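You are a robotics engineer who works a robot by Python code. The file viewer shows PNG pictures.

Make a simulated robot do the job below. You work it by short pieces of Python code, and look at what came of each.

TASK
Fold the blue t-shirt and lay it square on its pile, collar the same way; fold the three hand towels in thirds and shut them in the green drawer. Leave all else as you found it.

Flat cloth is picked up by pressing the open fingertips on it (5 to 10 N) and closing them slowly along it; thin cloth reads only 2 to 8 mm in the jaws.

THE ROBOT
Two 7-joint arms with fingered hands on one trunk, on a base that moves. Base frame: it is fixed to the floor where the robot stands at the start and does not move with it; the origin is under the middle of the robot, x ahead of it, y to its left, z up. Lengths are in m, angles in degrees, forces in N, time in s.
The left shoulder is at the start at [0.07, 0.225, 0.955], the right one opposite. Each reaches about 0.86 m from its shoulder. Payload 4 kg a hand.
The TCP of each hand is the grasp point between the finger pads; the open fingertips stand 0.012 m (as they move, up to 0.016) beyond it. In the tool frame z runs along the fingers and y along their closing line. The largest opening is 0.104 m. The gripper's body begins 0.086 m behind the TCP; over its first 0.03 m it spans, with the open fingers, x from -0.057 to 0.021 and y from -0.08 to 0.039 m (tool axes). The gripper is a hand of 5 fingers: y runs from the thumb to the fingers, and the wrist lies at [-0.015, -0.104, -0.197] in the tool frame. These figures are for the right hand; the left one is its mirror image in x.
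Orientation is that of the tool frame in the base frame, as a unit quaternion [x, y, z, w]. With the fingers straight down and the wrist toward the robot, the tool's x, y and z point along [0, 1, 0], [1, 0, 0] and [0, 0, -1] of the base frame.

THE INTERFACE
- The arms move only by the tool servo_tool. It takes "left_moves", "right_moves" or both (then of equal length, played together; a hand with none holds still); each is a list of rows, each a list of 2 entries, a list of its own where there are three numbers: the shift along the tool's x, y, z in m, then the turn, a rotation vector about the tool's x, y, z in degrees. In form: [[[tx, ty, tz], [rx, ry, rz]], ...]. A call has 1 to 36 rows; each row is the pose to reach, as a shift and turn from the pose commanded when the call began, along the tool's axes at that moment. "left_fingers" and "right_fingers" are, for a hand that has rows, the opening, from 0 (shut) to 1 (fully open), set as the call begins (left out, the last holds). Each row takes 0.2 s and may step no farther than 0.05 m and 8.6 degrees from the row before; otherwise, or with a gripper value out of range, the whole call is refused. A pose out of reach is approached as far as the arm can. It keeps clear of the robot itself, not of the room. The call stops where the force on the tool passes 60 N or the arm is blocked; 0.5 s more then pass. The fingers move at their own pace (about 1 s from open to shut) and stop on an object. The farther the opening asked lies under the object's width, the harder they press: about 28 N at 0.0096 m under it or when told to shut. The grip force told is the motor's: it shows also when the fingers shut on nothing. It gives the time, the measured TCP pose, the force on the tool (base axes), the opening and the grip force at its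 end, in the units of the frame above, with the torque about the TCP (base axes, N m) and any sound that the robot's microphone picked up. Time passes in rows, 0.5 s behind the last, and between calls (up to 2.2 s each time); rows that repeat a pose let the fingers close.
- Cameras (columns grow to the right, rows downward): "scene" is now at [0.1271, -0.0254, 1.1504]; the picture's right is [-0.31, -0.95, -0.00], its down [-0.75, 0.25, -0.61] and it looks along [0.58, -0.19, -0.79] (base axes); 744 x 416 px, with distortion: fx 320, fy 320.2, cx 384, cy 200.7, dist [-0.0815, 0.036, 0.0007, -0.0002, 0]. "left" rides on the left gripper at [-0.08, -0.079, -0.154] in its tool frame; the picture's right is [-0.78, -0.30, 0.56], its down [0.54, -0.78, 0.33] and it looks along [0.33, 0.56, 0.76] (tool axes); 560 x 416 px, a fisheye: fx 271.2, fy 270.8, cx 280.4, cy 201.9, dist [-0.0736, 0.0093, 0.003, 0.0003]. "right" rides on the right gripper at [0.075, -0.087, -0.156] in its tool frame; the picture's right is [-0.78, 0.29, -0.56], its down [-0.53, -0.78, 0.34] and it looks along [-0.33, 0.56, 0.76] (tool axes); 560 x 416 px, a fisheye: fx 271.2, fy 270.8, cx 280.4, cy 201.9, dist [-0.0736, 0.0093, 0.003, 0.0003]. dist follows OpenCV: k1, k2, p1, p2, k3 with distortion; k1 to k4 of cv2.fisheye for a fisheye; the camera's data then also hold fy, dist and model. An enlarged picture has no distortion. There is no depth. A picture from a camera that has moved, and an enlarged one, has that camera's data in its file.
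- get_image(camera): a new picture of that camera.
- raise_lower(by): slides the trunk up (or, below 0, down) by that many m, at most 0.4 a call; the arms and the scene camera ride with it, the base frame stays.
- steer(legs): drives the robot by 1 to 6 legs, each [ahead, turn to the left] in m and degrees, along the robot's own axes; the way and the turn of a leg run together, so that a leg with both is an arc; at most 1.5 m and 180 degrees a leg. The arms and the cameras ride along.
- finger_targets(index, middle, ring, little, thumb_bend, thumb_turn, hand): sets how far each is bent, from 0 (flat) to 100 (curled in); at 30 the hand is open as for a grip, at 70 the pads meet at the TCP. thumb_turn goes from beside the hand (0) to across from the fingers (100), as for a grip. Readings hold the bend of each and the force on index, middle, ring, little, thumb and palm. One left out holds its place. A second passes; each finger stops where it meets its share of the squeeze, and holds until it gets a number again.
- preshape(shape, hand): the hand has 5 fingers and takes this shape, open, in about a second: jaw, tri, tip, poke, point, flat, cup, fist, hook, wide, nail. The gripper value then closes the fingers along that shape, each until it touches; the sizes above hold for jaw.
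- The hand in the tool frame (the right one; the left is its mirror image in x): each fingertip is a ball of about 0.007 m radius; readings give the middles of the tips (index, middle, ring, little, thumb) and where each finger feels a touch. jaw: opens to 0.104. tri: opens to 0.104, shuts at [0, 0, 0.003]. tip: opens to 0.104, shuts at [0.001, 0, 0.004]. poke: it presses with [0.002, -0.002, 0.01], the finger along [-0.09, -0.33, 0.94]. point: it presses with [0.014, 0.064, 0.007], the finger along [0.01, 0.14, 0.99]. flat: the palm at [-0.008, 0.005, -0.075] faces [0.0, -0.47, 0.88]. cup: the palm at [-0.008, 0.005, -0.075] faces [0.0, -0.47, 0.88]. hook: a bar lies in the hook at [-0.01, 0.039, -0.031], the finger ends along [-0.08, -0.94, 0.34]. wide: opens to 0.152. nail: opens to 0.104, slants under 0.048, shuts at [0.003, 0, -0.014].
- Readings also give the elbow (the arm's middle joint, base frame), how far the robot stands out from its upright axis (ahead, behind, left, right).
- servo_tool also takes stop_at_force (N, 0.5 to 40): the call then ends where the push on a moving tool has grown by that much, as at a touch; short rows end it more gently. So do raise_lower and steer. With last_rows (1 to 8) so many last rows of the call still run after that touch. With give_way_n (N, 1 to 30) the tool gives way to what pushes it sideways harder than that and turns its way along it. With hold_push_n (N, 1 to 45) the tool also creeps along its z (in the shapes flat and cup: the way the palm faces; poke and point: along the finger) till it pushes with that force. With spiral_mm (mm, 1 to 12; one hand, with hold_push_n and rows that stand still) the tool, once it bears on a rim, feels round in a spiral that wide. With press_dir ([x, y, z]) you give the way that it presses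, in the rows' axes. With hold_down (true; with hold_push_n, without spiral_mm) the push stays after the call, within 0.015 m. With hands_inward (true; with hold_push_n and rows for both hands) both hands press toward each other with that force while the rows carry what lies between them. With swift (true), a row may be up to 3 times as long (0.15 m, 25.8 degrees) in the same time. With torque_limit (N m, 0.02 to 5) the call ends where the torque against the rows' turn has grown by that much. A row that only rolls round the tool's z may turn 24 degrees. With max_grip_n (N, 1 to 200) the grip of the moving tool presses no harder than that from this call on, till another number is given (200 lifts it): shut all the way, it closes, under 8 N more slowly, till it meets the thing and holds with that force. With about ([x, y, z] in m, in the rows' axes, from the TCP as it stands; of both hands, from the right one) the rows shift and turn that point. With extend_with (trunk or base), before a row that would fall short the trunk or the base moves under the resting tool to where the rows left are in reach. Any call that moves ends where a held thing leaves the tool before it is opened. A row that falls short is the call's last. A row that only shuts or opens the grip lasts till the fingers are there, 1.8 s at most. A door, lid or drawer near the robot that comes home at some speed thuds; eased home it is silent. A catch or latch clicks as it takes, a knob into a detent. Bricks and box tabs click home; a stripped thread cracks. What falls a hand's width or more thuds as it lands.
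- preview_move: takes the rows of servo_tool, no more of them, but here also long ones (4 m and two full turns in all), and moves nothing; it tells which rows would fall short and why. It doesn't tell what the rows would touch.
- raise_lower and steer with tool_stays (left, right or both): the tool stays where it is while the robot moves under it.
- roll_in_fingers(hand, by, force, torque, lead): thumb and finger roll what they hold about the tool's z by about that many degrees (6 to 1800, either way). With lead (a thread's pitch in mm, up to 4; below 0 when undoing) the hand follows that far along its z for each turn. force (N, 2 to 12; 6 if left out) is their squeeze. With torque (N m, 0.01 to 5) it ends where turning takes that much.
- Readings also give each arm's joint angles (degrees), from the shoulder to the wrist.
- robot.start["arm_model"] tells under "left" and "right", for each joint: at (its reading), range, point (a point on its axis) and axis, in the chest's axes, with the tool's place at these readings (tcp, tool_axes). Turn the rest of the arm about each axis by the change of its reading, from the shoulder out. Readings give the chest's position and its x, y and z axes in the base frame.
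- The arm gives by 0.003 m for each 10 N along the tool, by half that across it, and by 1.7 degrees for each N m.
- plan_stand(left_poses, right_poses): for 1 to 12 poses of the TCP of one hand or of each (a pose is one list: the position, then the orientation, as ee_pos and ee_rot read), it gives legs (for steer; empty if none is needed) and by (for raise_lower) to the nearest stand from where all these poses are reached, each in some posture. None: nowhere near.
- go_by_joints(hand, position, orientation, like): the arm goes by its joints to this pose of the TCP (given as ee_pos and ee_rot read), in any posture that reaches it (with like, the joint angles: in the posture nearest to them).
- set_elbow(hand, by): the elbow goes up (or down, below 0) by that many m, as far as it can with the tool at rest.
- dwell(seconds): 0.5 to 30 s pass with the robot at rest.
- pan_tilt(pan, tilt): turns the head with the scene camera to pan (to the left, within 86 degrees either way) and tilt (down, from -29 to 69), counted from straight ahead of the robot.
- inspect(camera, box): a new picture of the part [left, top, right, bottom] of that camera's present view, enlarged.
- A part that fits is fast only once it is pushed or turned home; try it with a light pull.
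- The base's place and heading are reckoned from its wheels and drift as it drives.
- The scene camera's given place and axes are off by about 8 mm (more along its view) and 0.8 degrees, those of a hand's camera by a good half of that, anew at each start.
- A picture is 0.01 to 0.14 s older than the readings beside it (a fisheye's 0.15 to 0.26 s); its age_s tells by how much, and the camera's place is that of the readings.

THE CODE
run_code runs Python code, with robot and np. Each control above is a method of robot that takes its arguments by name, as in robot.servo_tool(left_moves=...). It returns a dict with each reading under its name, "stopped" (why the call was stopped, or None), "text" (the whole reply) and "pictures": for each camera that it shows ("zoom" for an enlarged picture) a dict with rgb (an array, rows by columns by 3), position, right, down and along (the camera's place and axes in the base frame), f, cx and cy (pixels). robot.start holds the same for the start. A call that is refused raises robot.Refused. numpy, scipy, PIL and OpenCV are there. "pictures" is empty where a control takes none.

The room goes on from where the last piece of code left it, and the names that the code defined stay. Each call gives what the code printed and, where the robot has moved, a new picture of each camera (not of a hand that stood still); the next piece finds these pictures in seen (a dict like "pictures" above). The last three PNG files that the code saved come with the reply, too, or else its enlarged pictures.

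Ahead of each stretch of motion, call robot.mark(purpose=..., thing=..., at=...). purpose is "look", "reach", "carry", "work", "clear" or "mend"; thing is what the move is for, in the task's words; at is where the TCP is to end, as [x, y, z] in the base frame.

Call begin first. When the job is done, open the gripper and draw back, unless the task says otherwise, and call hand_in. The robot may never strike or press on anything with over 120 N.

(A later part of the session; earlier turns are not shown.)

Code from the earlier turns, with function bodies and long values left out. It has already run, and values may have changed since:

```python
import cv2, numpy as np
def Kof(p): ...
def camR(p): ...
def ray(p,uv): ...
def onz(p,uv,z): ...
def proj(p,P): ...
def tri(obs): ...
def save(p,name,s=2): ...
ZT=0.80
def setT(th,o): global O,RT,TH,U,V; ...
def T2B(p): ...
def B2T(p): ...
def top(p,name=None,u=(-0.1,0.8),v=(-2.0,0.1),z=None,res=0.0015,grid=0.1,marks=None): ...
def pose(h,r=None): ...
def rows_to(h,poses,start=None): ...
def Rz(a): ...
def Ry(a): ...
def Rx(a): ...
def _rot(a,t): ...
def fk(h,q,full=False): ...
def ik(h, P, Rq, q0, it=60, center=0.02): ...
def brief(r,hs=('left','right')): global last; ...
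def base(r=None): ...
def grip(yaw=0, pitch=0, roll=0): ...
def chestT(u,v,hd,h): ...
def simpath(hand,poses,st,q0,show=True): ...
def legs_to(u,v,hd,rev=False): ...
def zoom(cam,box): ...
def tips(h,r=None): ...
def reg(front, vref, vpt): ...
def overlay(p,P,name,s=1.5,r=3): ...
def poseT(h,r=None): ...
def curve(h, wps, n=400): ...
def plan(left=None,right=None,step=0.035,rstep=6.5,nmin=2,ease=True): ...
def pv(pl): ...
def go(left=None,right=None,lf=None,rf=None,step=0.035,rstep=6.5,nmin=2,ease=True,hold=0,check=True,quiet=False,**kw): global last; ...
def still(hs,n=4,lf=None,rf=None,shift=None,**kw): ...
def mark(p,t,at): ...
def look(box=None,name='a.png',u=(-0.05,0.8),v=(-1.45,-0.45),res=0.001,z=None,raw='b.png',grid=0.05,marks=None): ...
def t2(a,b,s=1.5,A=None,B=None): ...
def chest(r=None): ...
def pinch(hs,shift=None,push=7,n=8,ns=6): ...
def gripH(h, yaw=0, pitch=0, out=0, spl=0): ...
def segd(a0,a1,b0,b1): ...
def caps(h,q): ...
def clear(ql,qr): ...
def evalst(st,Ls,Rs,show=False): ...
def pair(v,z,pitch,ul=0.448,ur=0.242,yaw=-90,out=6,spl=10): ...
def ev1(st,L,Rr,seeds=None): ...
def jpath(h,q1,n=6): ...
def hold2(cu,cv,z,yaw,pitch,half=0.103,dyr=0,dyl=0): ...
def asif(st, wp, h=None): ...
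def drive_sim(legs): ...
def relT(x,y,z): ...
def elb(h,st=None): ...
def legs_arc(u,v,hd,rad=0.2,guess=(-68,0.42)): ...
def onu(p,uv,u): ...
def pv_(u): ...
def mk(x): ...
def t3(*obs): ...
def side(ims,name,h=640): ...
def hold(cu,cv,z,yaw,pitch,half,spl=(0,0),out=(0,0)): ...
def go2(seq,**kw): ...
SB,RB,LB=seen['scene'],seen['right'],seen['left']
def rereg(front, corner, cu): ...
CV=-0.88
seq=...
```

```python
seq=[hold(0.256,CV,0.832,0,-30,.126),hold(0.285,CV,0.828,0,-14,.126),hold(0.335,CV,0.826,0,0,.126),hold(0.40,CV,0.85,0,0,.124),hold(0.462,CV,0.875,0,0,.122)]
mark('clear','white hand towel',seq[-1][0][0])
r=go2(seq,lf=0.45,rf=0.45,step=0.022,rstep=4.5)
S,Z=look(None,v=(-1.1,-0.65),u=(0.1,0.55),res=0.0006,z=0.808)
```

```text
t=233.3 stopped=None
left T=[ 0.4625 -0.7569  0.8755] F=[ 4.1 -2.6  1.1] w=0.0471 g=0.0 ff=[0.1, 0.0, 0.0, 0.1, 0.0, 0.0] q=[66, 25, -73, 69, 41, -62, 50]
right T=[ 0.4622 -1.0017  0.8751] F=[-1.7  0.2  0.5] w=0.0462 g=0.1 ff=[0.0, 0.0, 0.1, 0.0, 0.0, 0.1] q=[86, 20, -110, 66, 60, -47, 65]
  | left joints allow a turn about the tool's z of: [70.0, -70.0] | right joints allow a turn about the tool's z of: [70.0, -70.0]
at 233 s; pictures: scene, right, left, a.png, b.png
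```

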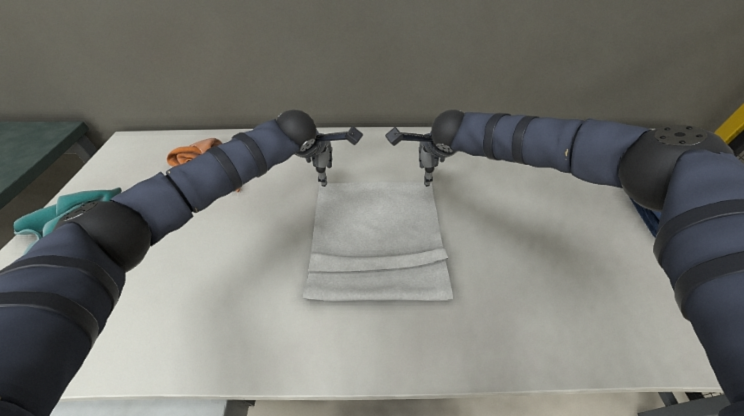

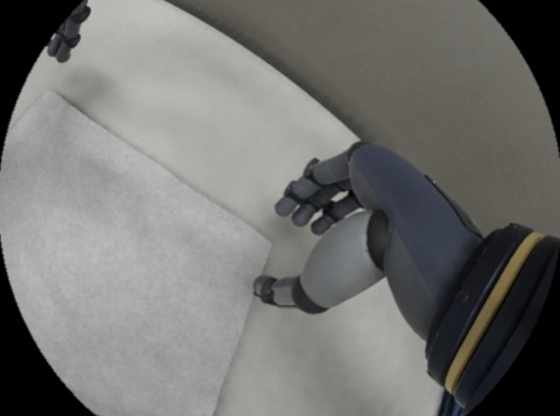

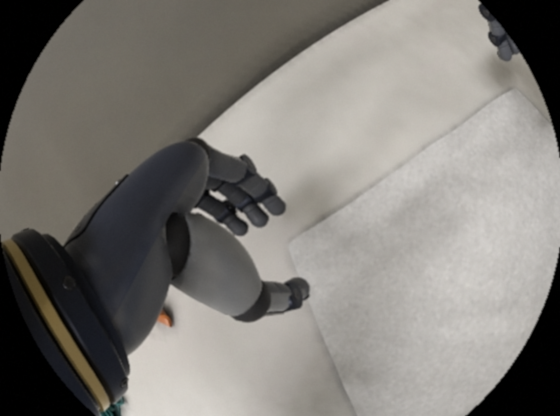

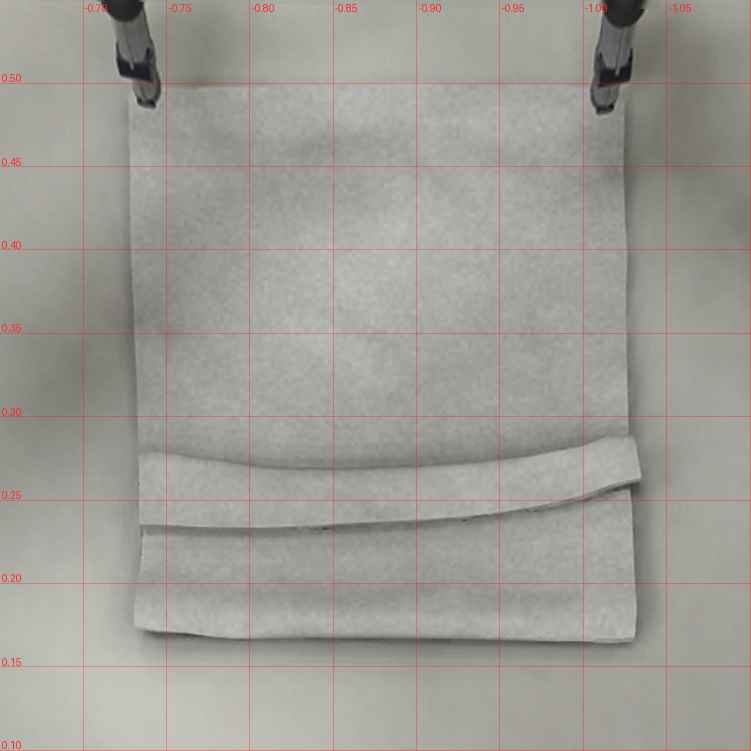

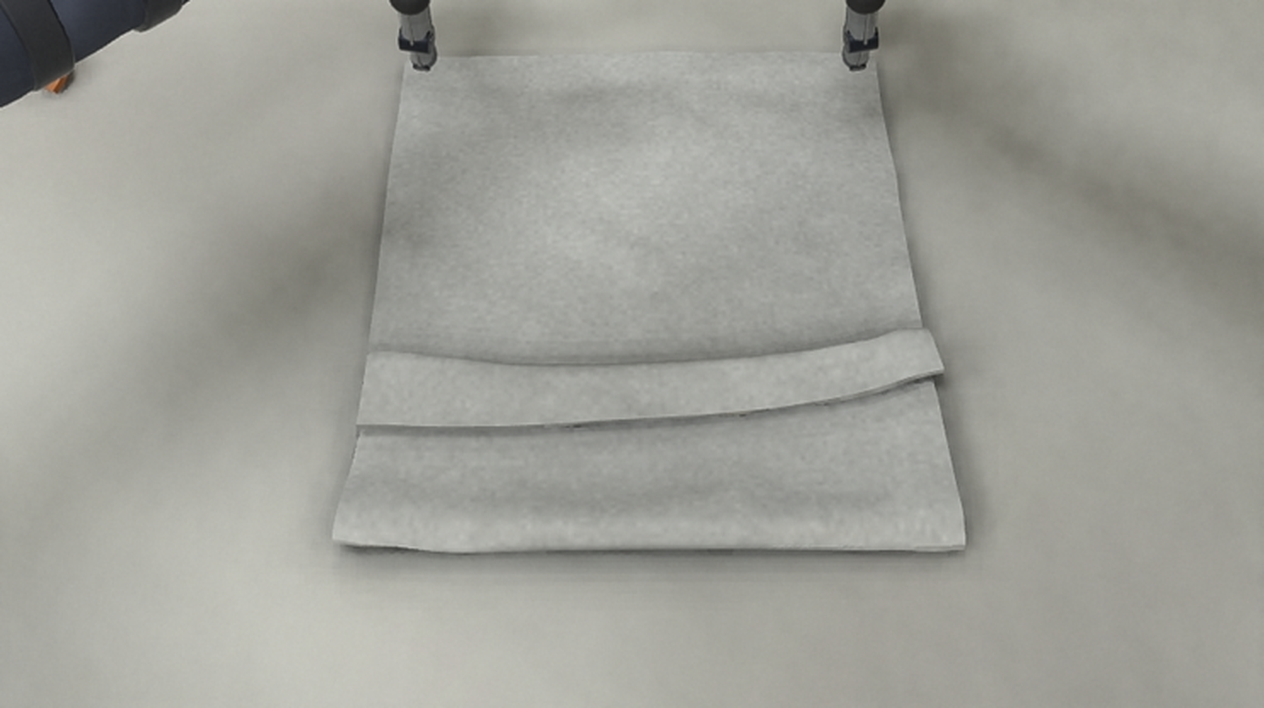

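```python
seq=[hold(0.30,CV,0.875,0,-6,.112),hold(0.205,CV,0.85,0,-8,.108),hold(0.203,CV,0.8235,0,-6,.108),hold(0.23,CV,0.8215,0,-4,.108),hold(0.33,CV,0.8205,0,0,.108),hold(0.385,CV,0.84,0,0,.112),hold(0.44,CV,0.87,0,0,.118)]
mark('work','white hand towel',seq[4][0][0])
r=go2(seq,lf=0.12,rf=0.12,step=0.028,rstep=4.5)
S,Z=look(None,v=(-1.1,-0.65),u=(0.1,0.55),res=0.0006,z=0.808)
```

```text
t=237.9 stopped=None
left T=[ 0.4398 -0.762   0.8699] F=[ 3.3  1.4 -0.5] w=0.0109 g=0.0 ff=[0.1, 0.0, 0.1, 0.0, 0.1, 0.1] q=[66, 27, -75, 76, 39, -64, 54]
right T=[ 0.4405 -0.9981  0.8703] F=[-1.1 -0.4  0.1] w=0.0113 g=0.0 ff=[0.1, 0.0, 0.0, 0.0, 0.0, 0.0] q=[88, 21, -112, 73, 57, -49, 71]
  | left joints allow a turn about the tool's z of: [90.0, -80.0] | right joints allow a turn about the tool's z of: [80.0, -30.0]
at 238 s; pictures: scene, right, left, a.png, b.png
```

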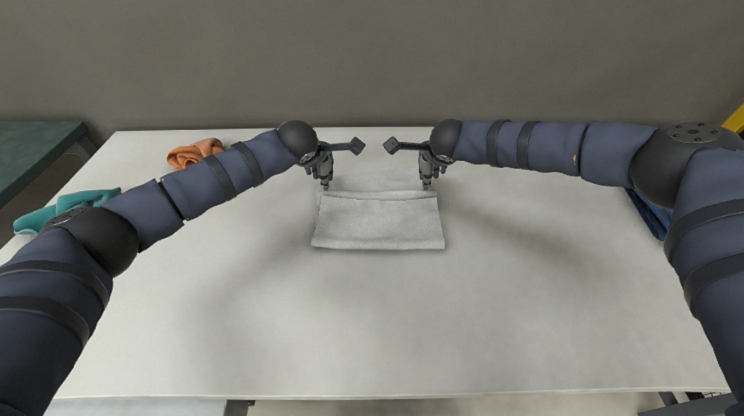

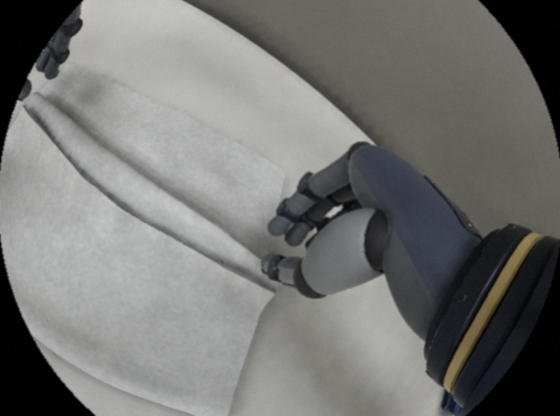

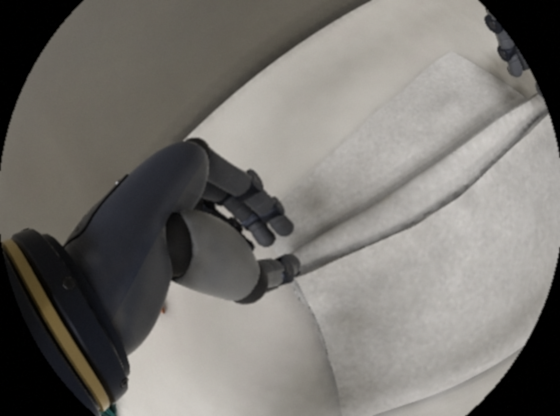

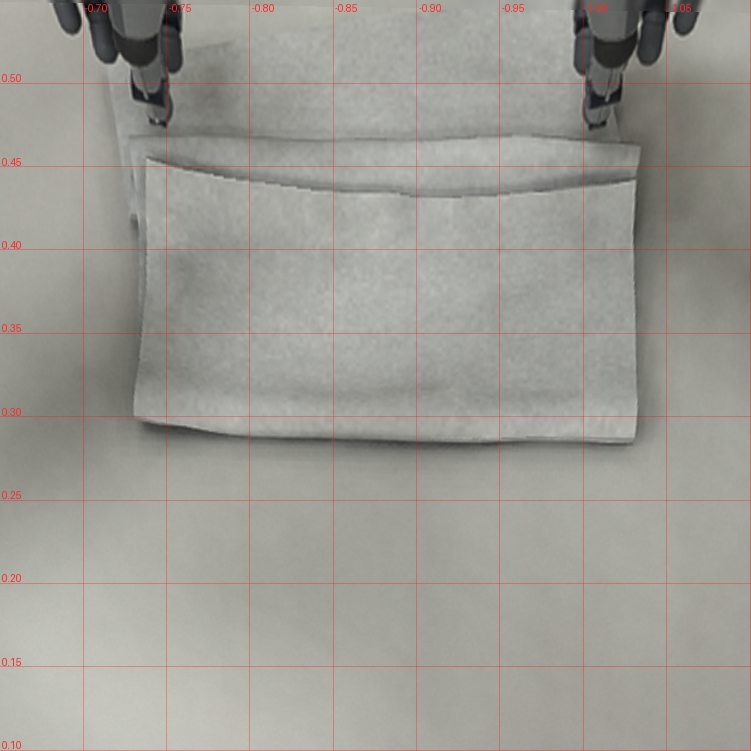

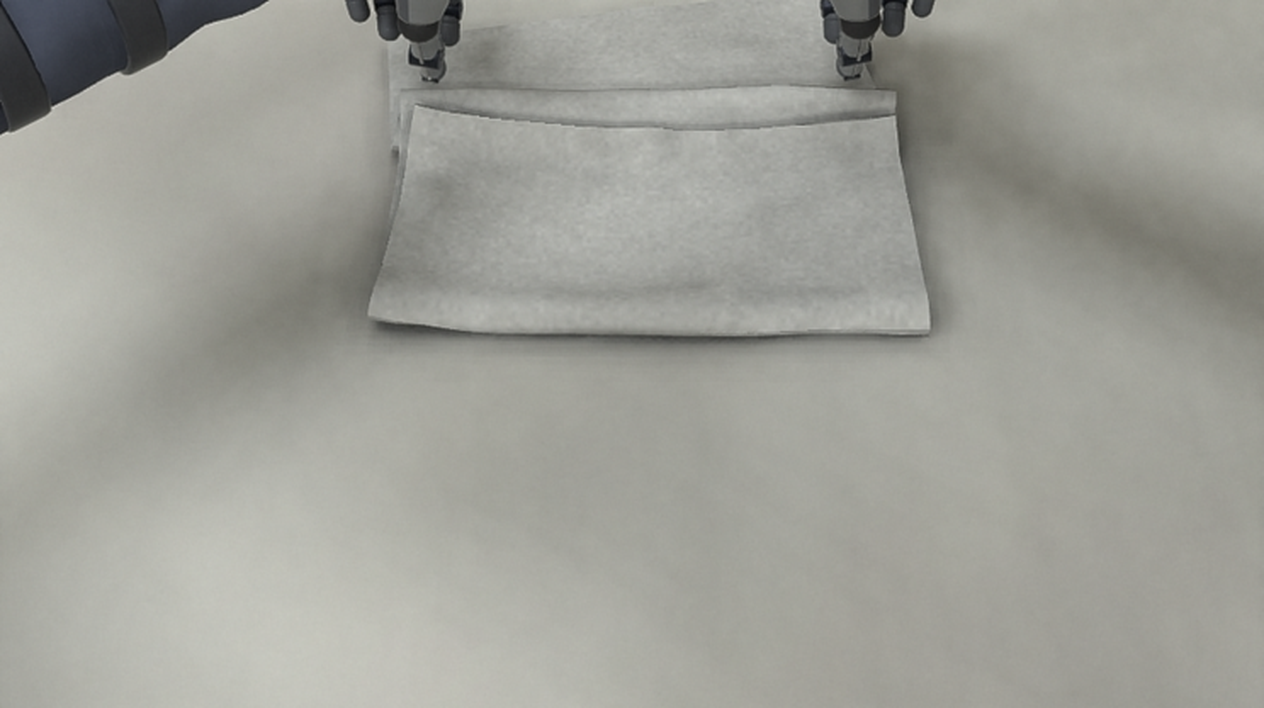

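```python
S,Z=look(None,v=(-1.1,-0.65),u=(0.22,0.67),res=0.0006,z=0.806)
top([seen['left']],'c.png',v=(-1.1,-0.65),u=(0.22,0.67),res=0.0006,z=0.804,grid=0.05);
```

```text
at 238 s; pictures: a.png, b.png, c.png
```

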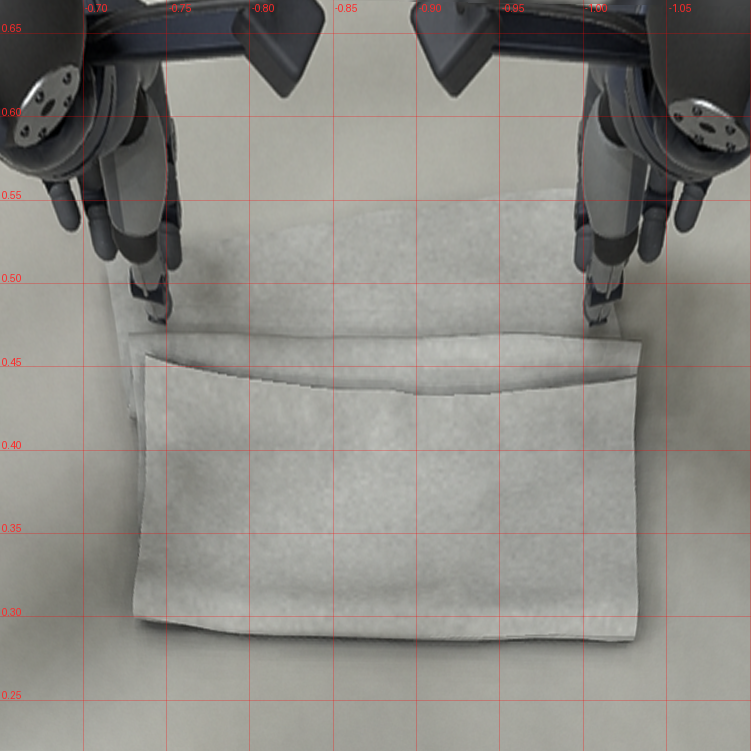

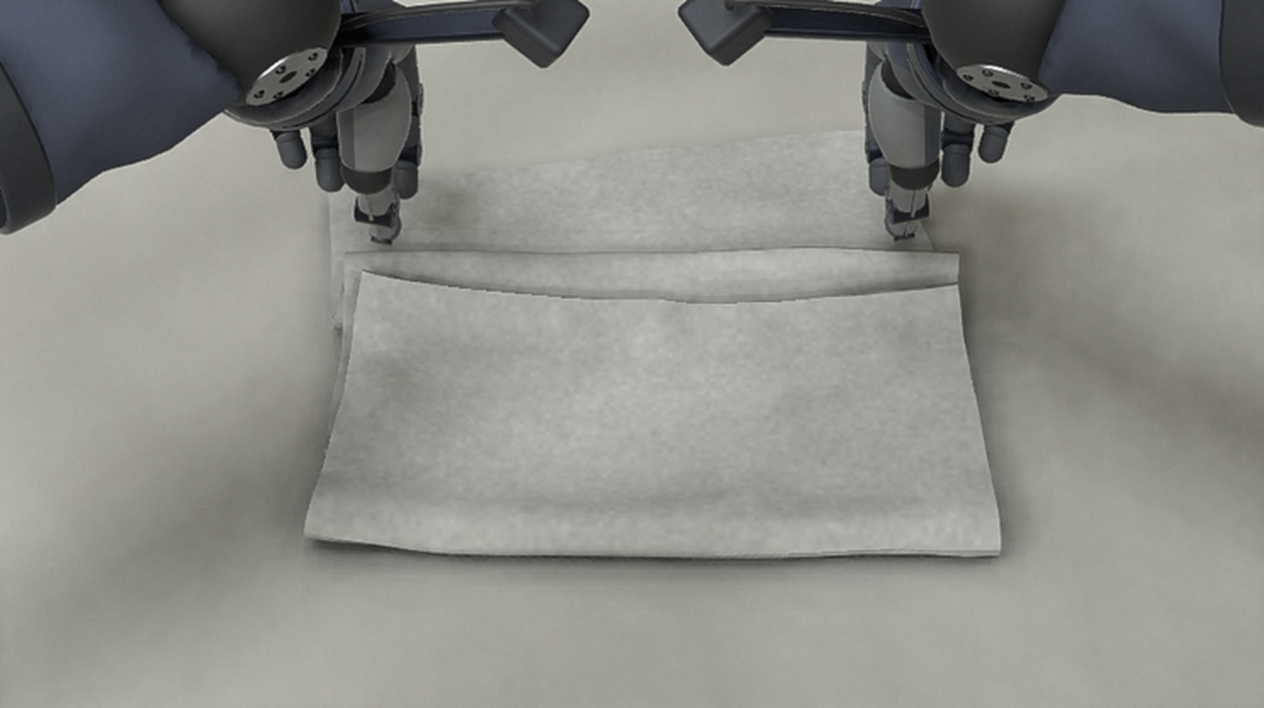

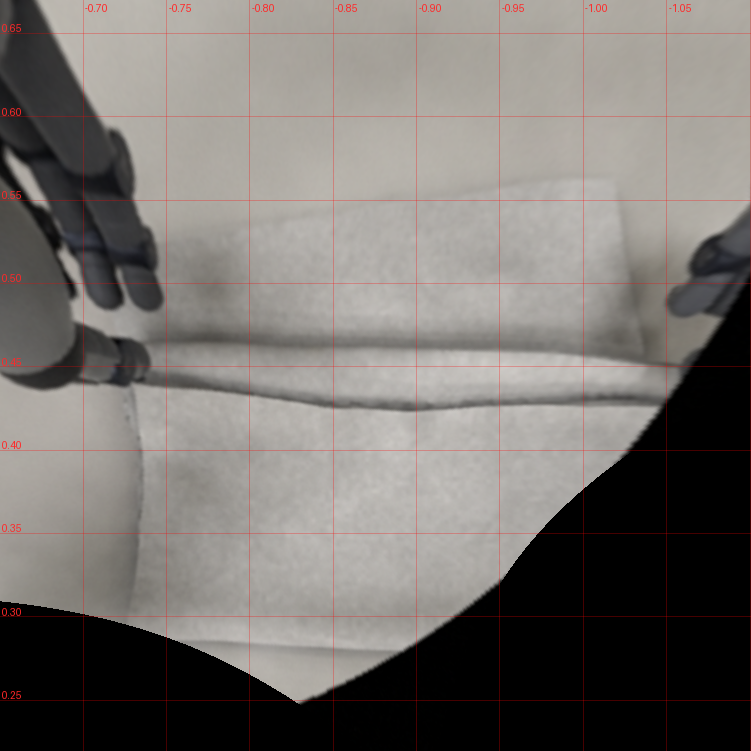

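```python
mark('mend','white hand towel',[0.205,-0.77,0.82])
seq=[hold(0.37,CV,0.865,0,0,.112),hold(0.345,CV,0.826,0,0,.11)]
r=go2(seq,lf=0.45,rf=0.45,step=0.03)
a={}
for h in ('left','right'):
    d=pose(h)[1].inv().apply(RT@np.array([-0.145,0,0]))
    a[h+'_moves']=[[(d*s).tolist(),[0,0,0]] for s in [0,0,0,0,0.06,0.18,0.32,0.46,0.6,0.74,0.86,0.95,1]]
r=robot.servo_tool(**a,hold_push_n=4);brief(r)
S,Z=look(None,v=(-1.1,-0.65),u=(0.1,0.6),res=0.0006,z=0.806)
```

```text
t=239.5 stopped=None
left T=[ 0.3453 -0.7702  0.8255] F=[ 6.   0.1 -1.1] w=0.0451 g=0.0 ff=[0.0, 0.0, 0.0, 0.0, 0.0, 0.0] q=[57, 35, -78, 96, 28, -69, 69]
right T=[ 0.3442 -0.9902  0.825 ] F=[-1.1 -0.6  2. ] w=0.0451 g=0.0 ff=[0.0, 0.1, 0.0, 0.0, 0.1, 0.0] q=[85, 27, -116, 94, 40, -56, 92]
  | left joints allow a turn about the tool's z of: [140.0, -140.0] | right joints allow a turn about the tool's z of: [130.0, -40.0]
t=242.6 stopped=None
left T=[ 0.2017 -0.7711  0.817 ] F=[ 7.5 -1.8  4.5] w=0.0459 g=0.0 ff=[0.1, 0.0, 0.0, 0.1, 0.0, 0.0] q=[46, 43, -80, 123, 14, -82, 81]
right T=[ 0.1996 -0.9902  0.8181] F=[ 0.7 -0.2  3.8] w=0.0479 g=0.2 ff=[0.1, 0.0, 0.1, 0.0, 0.0, 0.0] q=[78, 34, -116, 121, 24, -75, 106]
  | left joints allow a turn about the tool's z of: [250.0, -40.0] | right joints allow a turn about the tool's z of: [90.0, -70.0]
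at 243 s; pictures: scene, right, left, a.png, b.png
```

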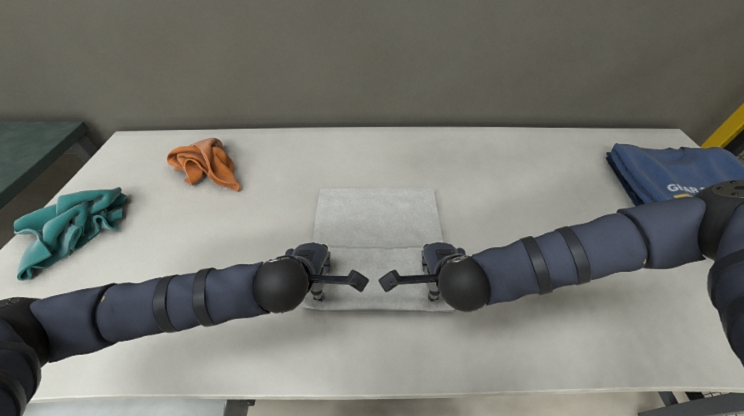

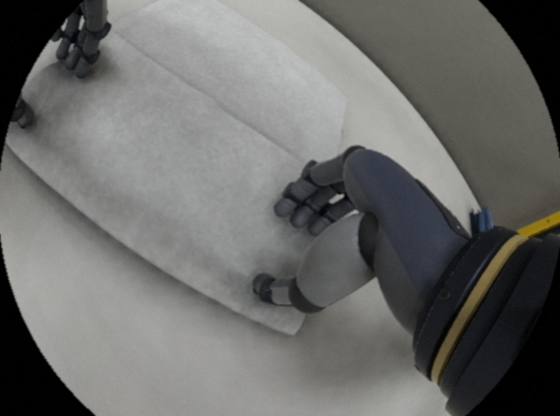

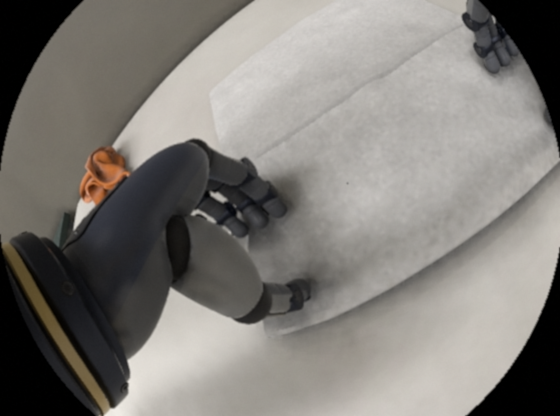

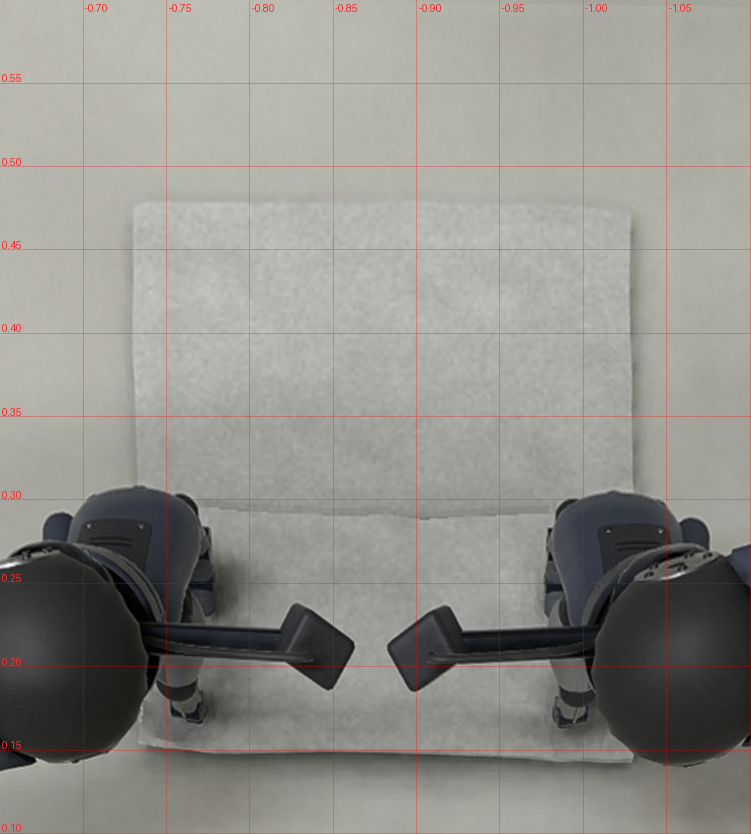

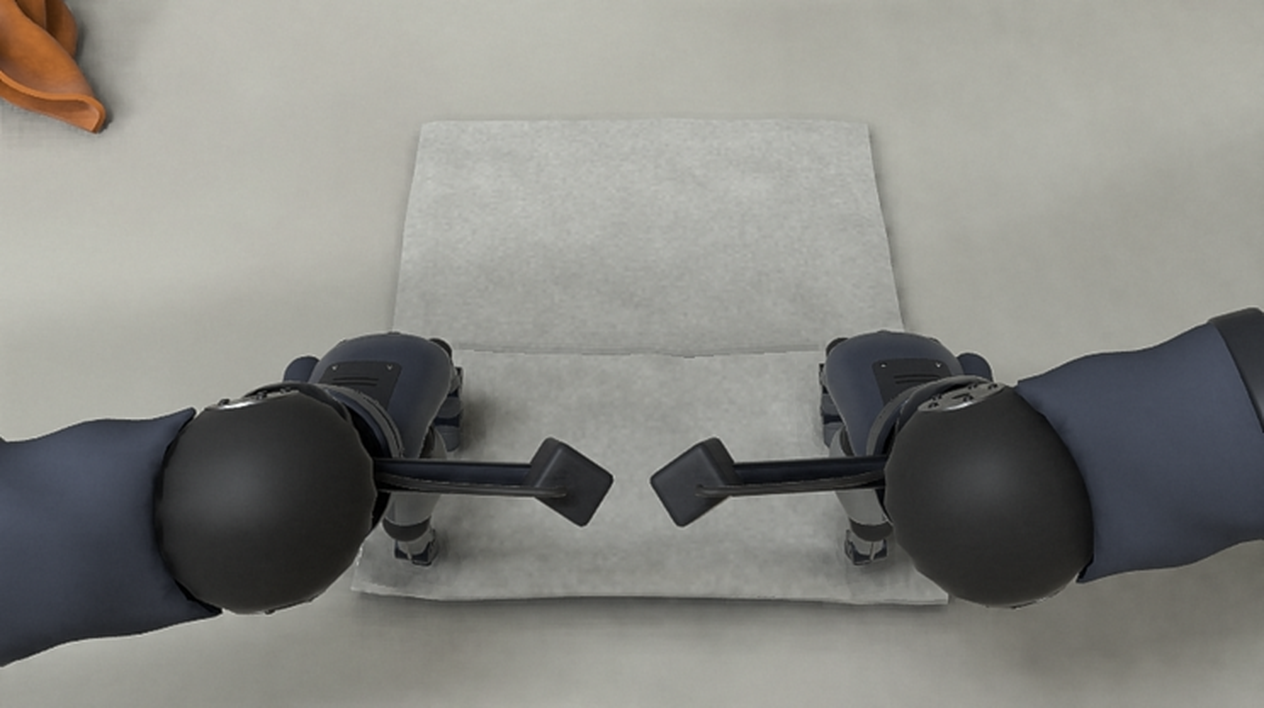

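```python
seq=[hold(0.215,CV,0.85,0,0,.112),hold(0.33,CV,0.87,0,0,.118),hold(0.44,CV,0.855,0,0,.124),hold(0.447,CV,0.82,0,0,.124)]
seq=[(([l[0][0]+0.001,l[0][1]+0.002,l[0][2]],l[1]),([r_[0][0]-0.002,r_[0][1]+0.002,r_[0][2]],r_[1])) for l,r_ in seq]
mark('reach','white hand towel',seq[-1][0][0])
r=go2(seq,lf=0.35,rf=0.35,step=0.033)
r=still(('left','right'),n=6,hold_push_n=7)
print(B2T(tips('left')));print(B2T(tips('right')))
side([zoom('left',[215,160,365,310]),zoom('right',[195,160,345,310])],'a.png')
```

```text
t=245.3 stopped=None
left T=[ 0.447  -0.7529  0.8149] F=[ 6.9 -0.5  0.4] w=0.0355 g=0.1 ff=[0.1, 0.1, 0.1, 0.1, 0.0, 0.0] q=[60, 24, -72, 68, 35, -58, 51]
right T=[ 0.4447 -1.0015  0.8187] F=[-0.9 -0.2  0.9] w=0.0365 g=0.0 ff=[0.0, 0.0, 0.0, 0.1, 0.0, 0.1] q=[80, 20, -109, 66, 53, -45, 70]
  | left joints allow a turn about the tool's z of: [70.0, -70.0] | right joints allow a turn about the tool's z of: [70.0, -20.0]
t=246.8 stopped=None
left T=[ 0.4469 -0.7531  0.8137] F=[ 7.8 -1.4  6.1] w=0.0366 g=0.1 ff=[0.0, 0.1, 0.0, 0.1, 0.0, 0.0] q=[60, 24, -72, 67, 35, -57, 51]
right T=[ 0.4444 -1.0016  0.815 ] F=[-1.1 -0.7  6.3] w=0.0369 g=0.0 ff=[0.1, 0.2, 0.0, 0.1, 0.1, 0.0] q=[79, 19, -109, 65, 52, -45, 70]
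  | left joints allow a turn about the tool's z of: [70.0, -70.0] | right joints allow a turn about the tool's z of: [70.0, -20.0]
[[ 0.4724 -0.7586  0.8104]
 [ 0.4714 -0.7417  0.8098]
 [ 0.4727 -0.7254  0.8137]
 [ 0.4736 -0.7108  0.8261]
 [ 0.4212 -0.7532  0.8111]]
[[ 0.47   -0.9959  0.8105]
 [ 0.4692 -1.0128  0.8114]
 [ 0.4701 -1.0288  0.814 ]
 [ 0.4714 -1.0435  0.8256]
 [ 0.4183 -1.0014  0.8122]]
at 247 s; pictures: scene, right, left, a.png
```

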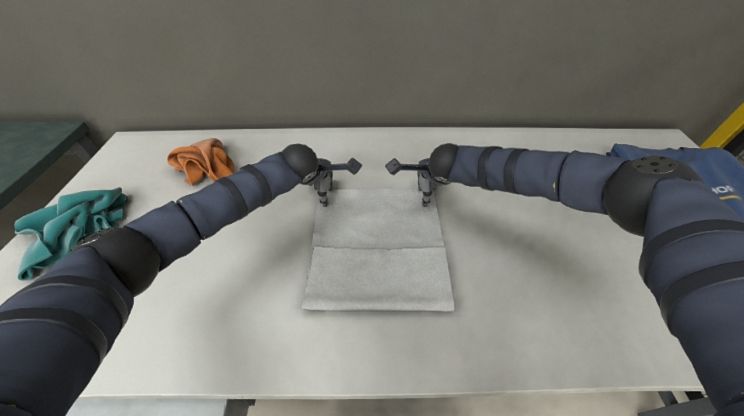

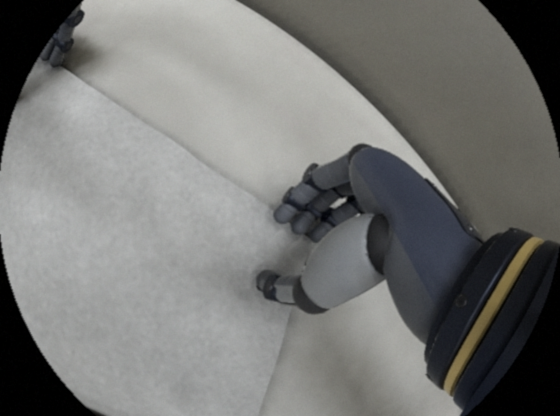

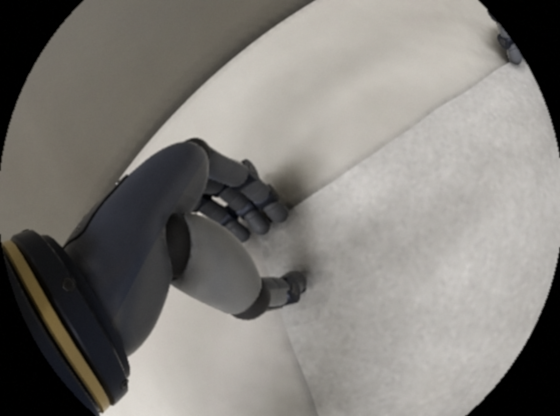

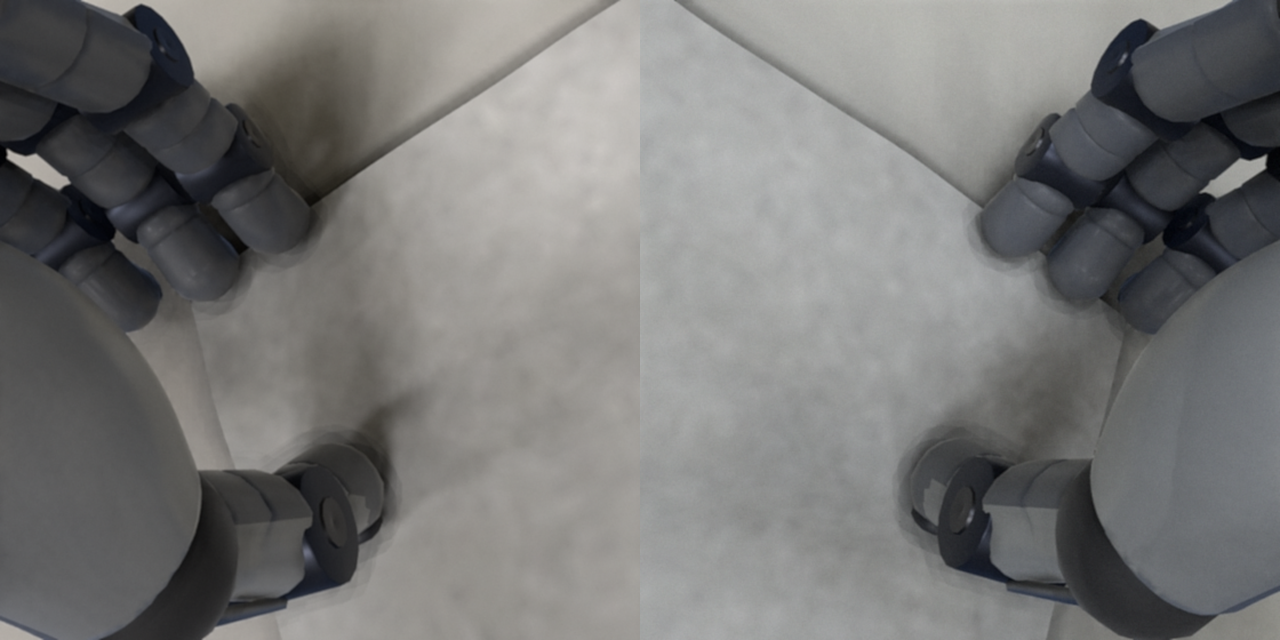

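```python
CV=-0.8775
mark('work','white hand towel',[0.197,-0.753,0.842])
r=pinch(('left','right'),{'left':[-0.013,0,0],'right':[-0.013,0,0]},push=7,n=6,ns=4)
seq=[hold(0.415,CV,0.862,0,0,.125),hold(0.365,CV,0.902,0,5,.125),hold(0.305,CV,0.912,0,14,.125),hold(0.24,CV,0.888,0,25,.125),hold(0.194,CV,0.846,0,34,.125)]
r=go2(seq,lf=0,rf=0,step=0.027,rstep=5,max_grip_n=28)
S,Z=look(None,v=(-1.1,-0.65),u=(0.05,0.5),res=0.0006,z=0.812)
```

```text
t=248.5 stopped=None
left T=[ 0.4339 -0.7534  0.8143] F=[ 6.7 -0.7  9.8] w=0.0000 g=2.6 ff=[0.1, 0.0, 0.0, 0.0, 0.0, 0.1] q=[59, 26, -72, 71, 34, -59, 53]
right T=[ 0.4318 -1.0008  0.8154] F=[ 0.5 -0.7  8.2] w=0.0009 g=0.1 ff=[0.1, 0.1, 0.0, 0.1, 0.0, 0.0] q=[79, 21, -109, 69, 50, -46, 73]
  | left joints allow a turn about the tool's z of: [80.0, -80.0] | right joints allow a turn about the tool's z of: [70.0, -20.0]
t=251.9 stopped=None
left T=[ 0.1942 -0.7523  0.8419] F=[ 4.4 -2.2  1.2] w=0.0000 g=27.9 ff=[0.0, 0.1, 0.0, 0.0, 0.0, 0.0] q=[30, 48, -87, 128, -38, -82, 94]
right T=[ 0.1948 -1.003   0.8418] F=[-1.   4.1  0. ] w=0.0000 g=28.1 ff=[0.0, 0.0, 0.1, 0.1, 0.0, 0.0] q=[63, 36, -123, 126, -25, -98, 115]
  | left joints allow a turn about the tool's z of: [110.0, -110.0] | right joints allow a turn about the tool's z of: [100.0, -110.0]
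at 252 s; pictures: scene, right, left, a.png, b.png
```

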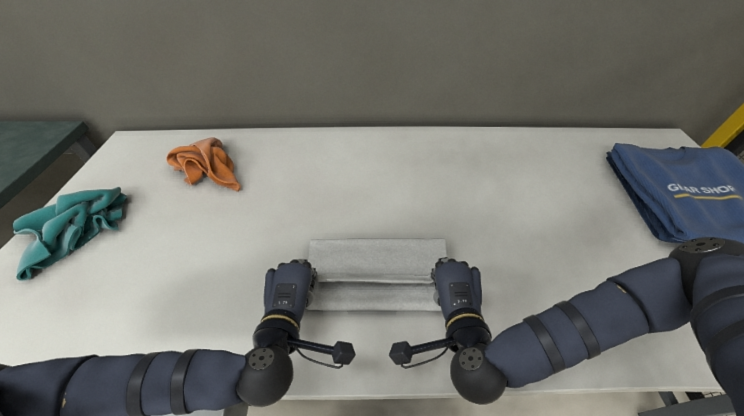

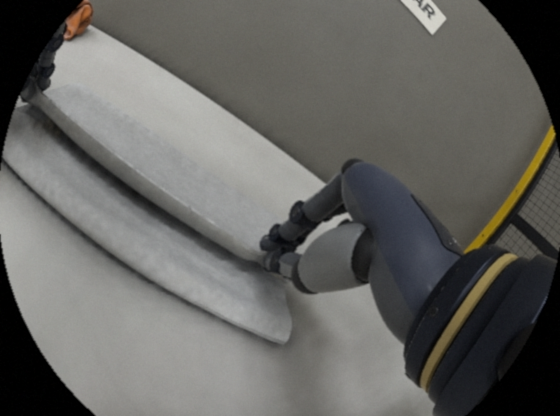

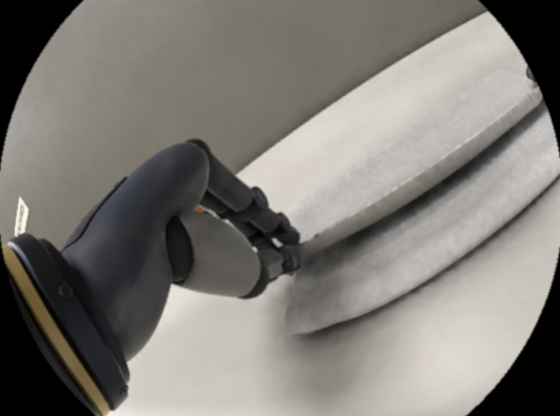

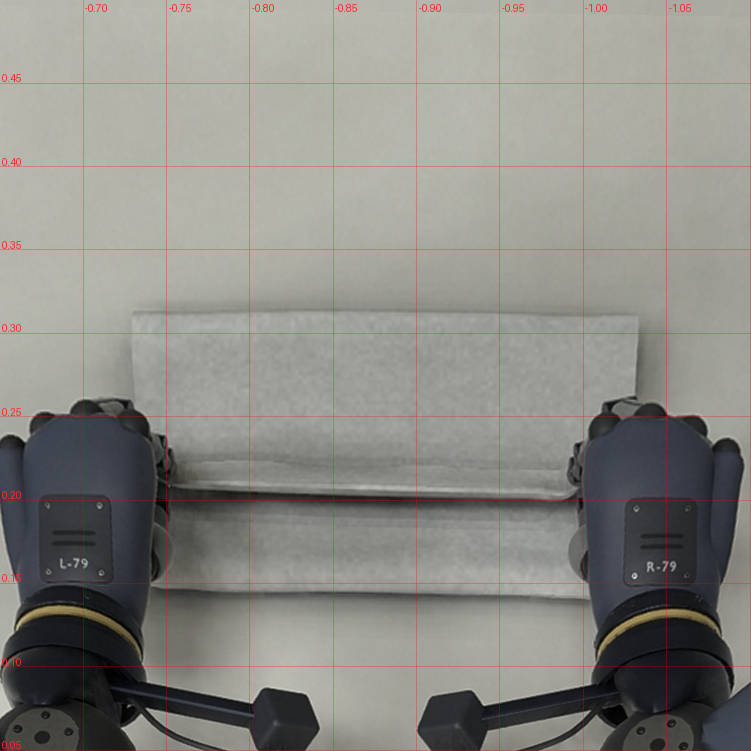

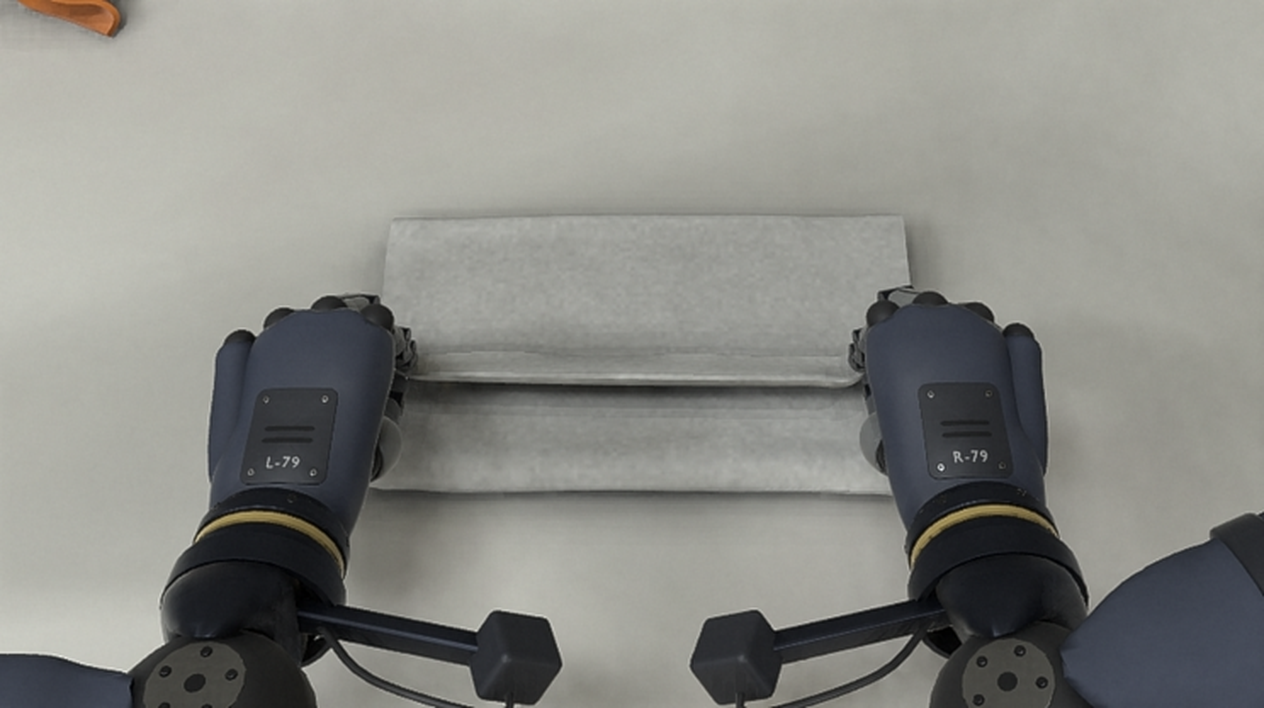

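```python
r=go2([hold(0.187,CV,0.841,0,35,.125)],step=0.02,quiet=True)
seq=[hold(0.184,CV,0.845,0,35,.125),hold(0.160,CV,0.849,0,28,.125),hold(0.135,CV,0.853,0,12,.125),hold(0.14,CV,0.88,0,0,.122)]
mark('clear','white hand towel',seq[-1][0][0])
r=go2(seq,lf=0.3,rf=0.3,step=0.018,rstep=5)
S,Z=look(None,v=(-1.1,-0.65),u=(0.05,0.5),res=0.0006,z=0.815)
```

```text
t=255.2 stopped=None
left T=[ 0.1397 -0.7554  0.8801] F=[ 5.  -0.6  1. ] w=0.0316 g=0.1 ff=[0.0, 0.0, 0.0, 0.0, 0.0, 0.1] q=[42, 48, -73, 141, 17, -96, 80]
right T=[ 0.1406 -1.0001  0.8807] F=[-0.7 -1.   1.3] w=0.0330 g=0.1 ff=[0.1, 0.1, 0.0, 0.0, 0.0, 0.0] q=[70, 42, -102, 138, 25, -91, 100]
  | left joints allow a turn about the tool's z of: [270.0, -20.0] | right joints allow a turn about the tool's z of: [70.0, -70.0]
at 255 s; pictures: scene, right, left, a.png, b.png
```

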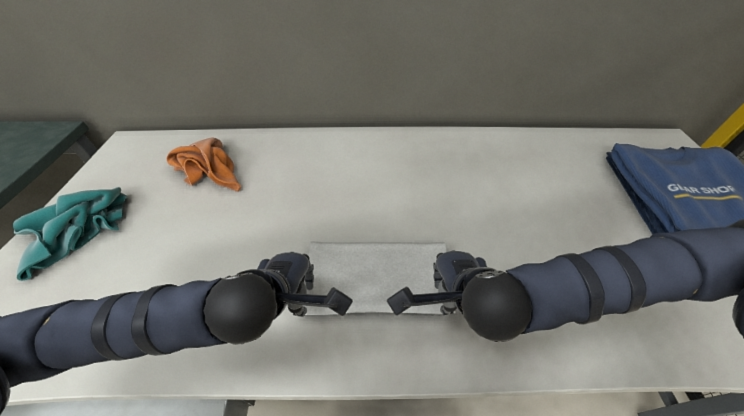

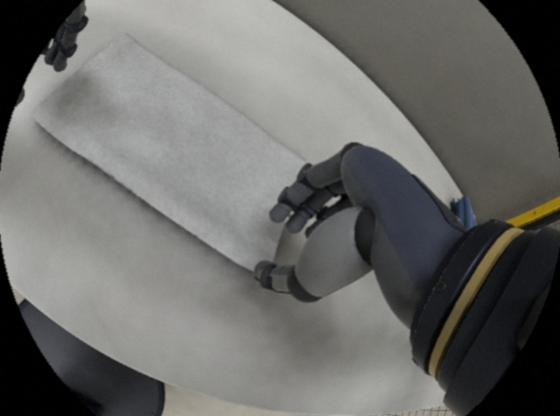

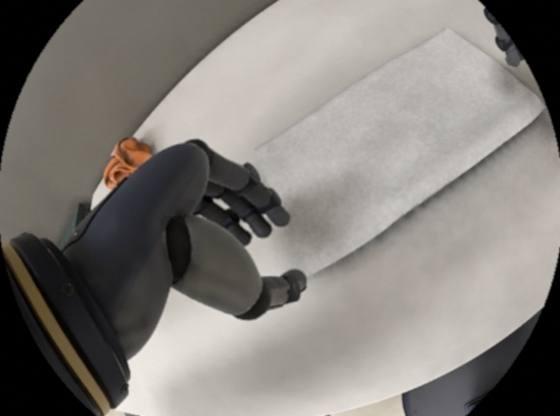

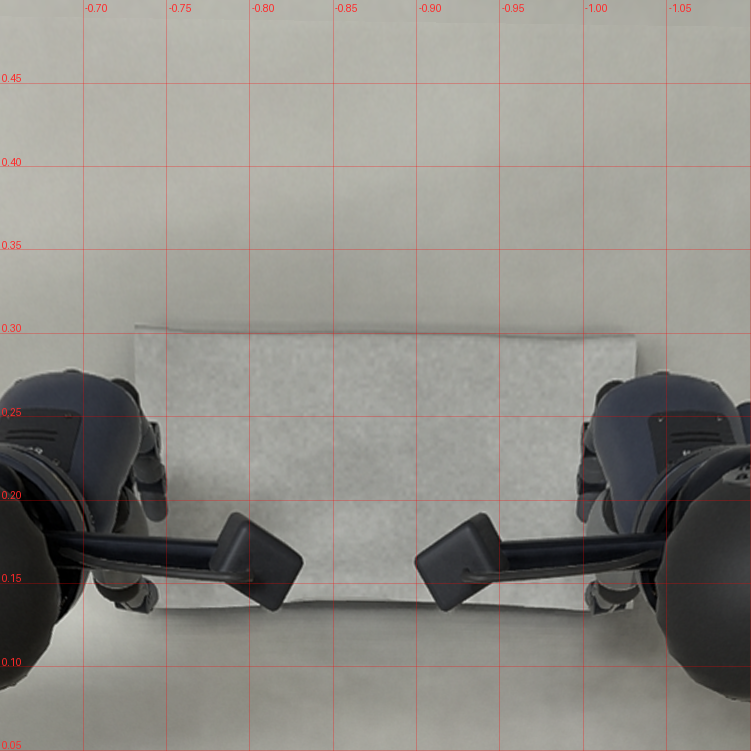

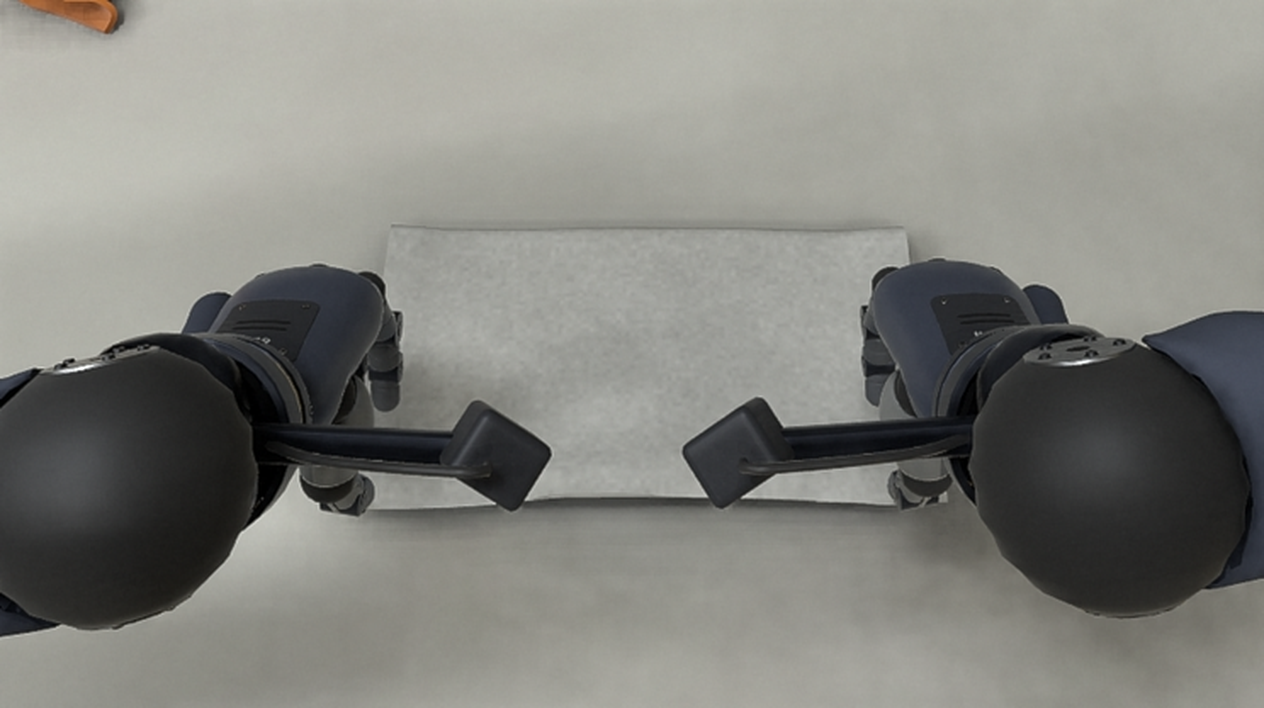

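```python
CV=-0.880
seq=[hold(0.151,CV,0.85,-0.6,3,.110,(4,4)),hold(0.151,CV,0.824,-0.6,4,.1085,(4,4))]
mark('reach','folded white hand towel',seq[-1][0][0])
r=go2(seq,lf=0.48,rf=0.48,step=0.022)
r=still(('left','right'),n=7,hold_push_n=7)
print(B2T(tips('left')));print(B2T(tips('right')))
side([zoom('left',[215,160,385,330]),zoom('right',[175,160,345,330])],'a.png')
```

```text
t=256.4 stopped=None
left T=[ 0.1519 -0.7716  0.8237] F=[ 3.9  0.7 -0.7] w=0.0480 g=0.0 ff=[0.0, 0.0, 0.0, 0.0, 0.0, 0.1] q=[37, 46, -79, 133, 4, -85, 79]
right T=[ 0.1488 -0.9887  0.8234] F=[-0.9  0.5  0.4] w=0.0495 g=0.2 ff=[0.1, 0.0, 0.0, 0.1, 0.0, 0.1] q=[64, 39, -108, 131, 11, -85, 101]
  | left joints allow a turn about the tool's z of: [290.0, -70.0] | right joints allow a turn about the tool's z of: [70.0, -80.0]
t=258.4 stopped=None
left T=[ 0.1529 -0.772   0.8161] F=[2.6 0.8 6.7] w=0.0499 g=0.0 ff=[0.1, 0.0, 0.0, 0.0, 0.0, 0.0] q=[36, 46, -79, 132, 2, -83, 79]
right T=[ 0.1494 -0.9884  0.8178] F=[-1.5 -1.1  5.5] w=0.0491 g=0.0 ff=[0.0, 0.1, 0.0, 0.0, 0.0, 0.0] q=[64, 39, -109, 130, 9, -84, 101]
  | left joints allow a turn about the tool's z of: [290.0, -40.0] | right joints allow a turn about the tool's z of: [70.0, -80.0]
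[[ 0.1845 -0.7811  0.8141]
 [ 0.1862 -0.7639  0.8152]
 [ 0.1868 -0.7471  0.8173]
 [ 0.1891 -0.7321  0.831 ]
 [ 0.1205 -0.7697  0.8099]]
[[ 0.1807 -0.9806  0.8168]
 [ 0.1823 -0.997   0.8166]
 [ 0.184  -1.0137  0.8195]
 [ 0.1843 -1.0289  0.8323]
 [ 0.1169 -0.9899  0.8115]]
at 258 s; pictures: scene, right, left, a.png
```

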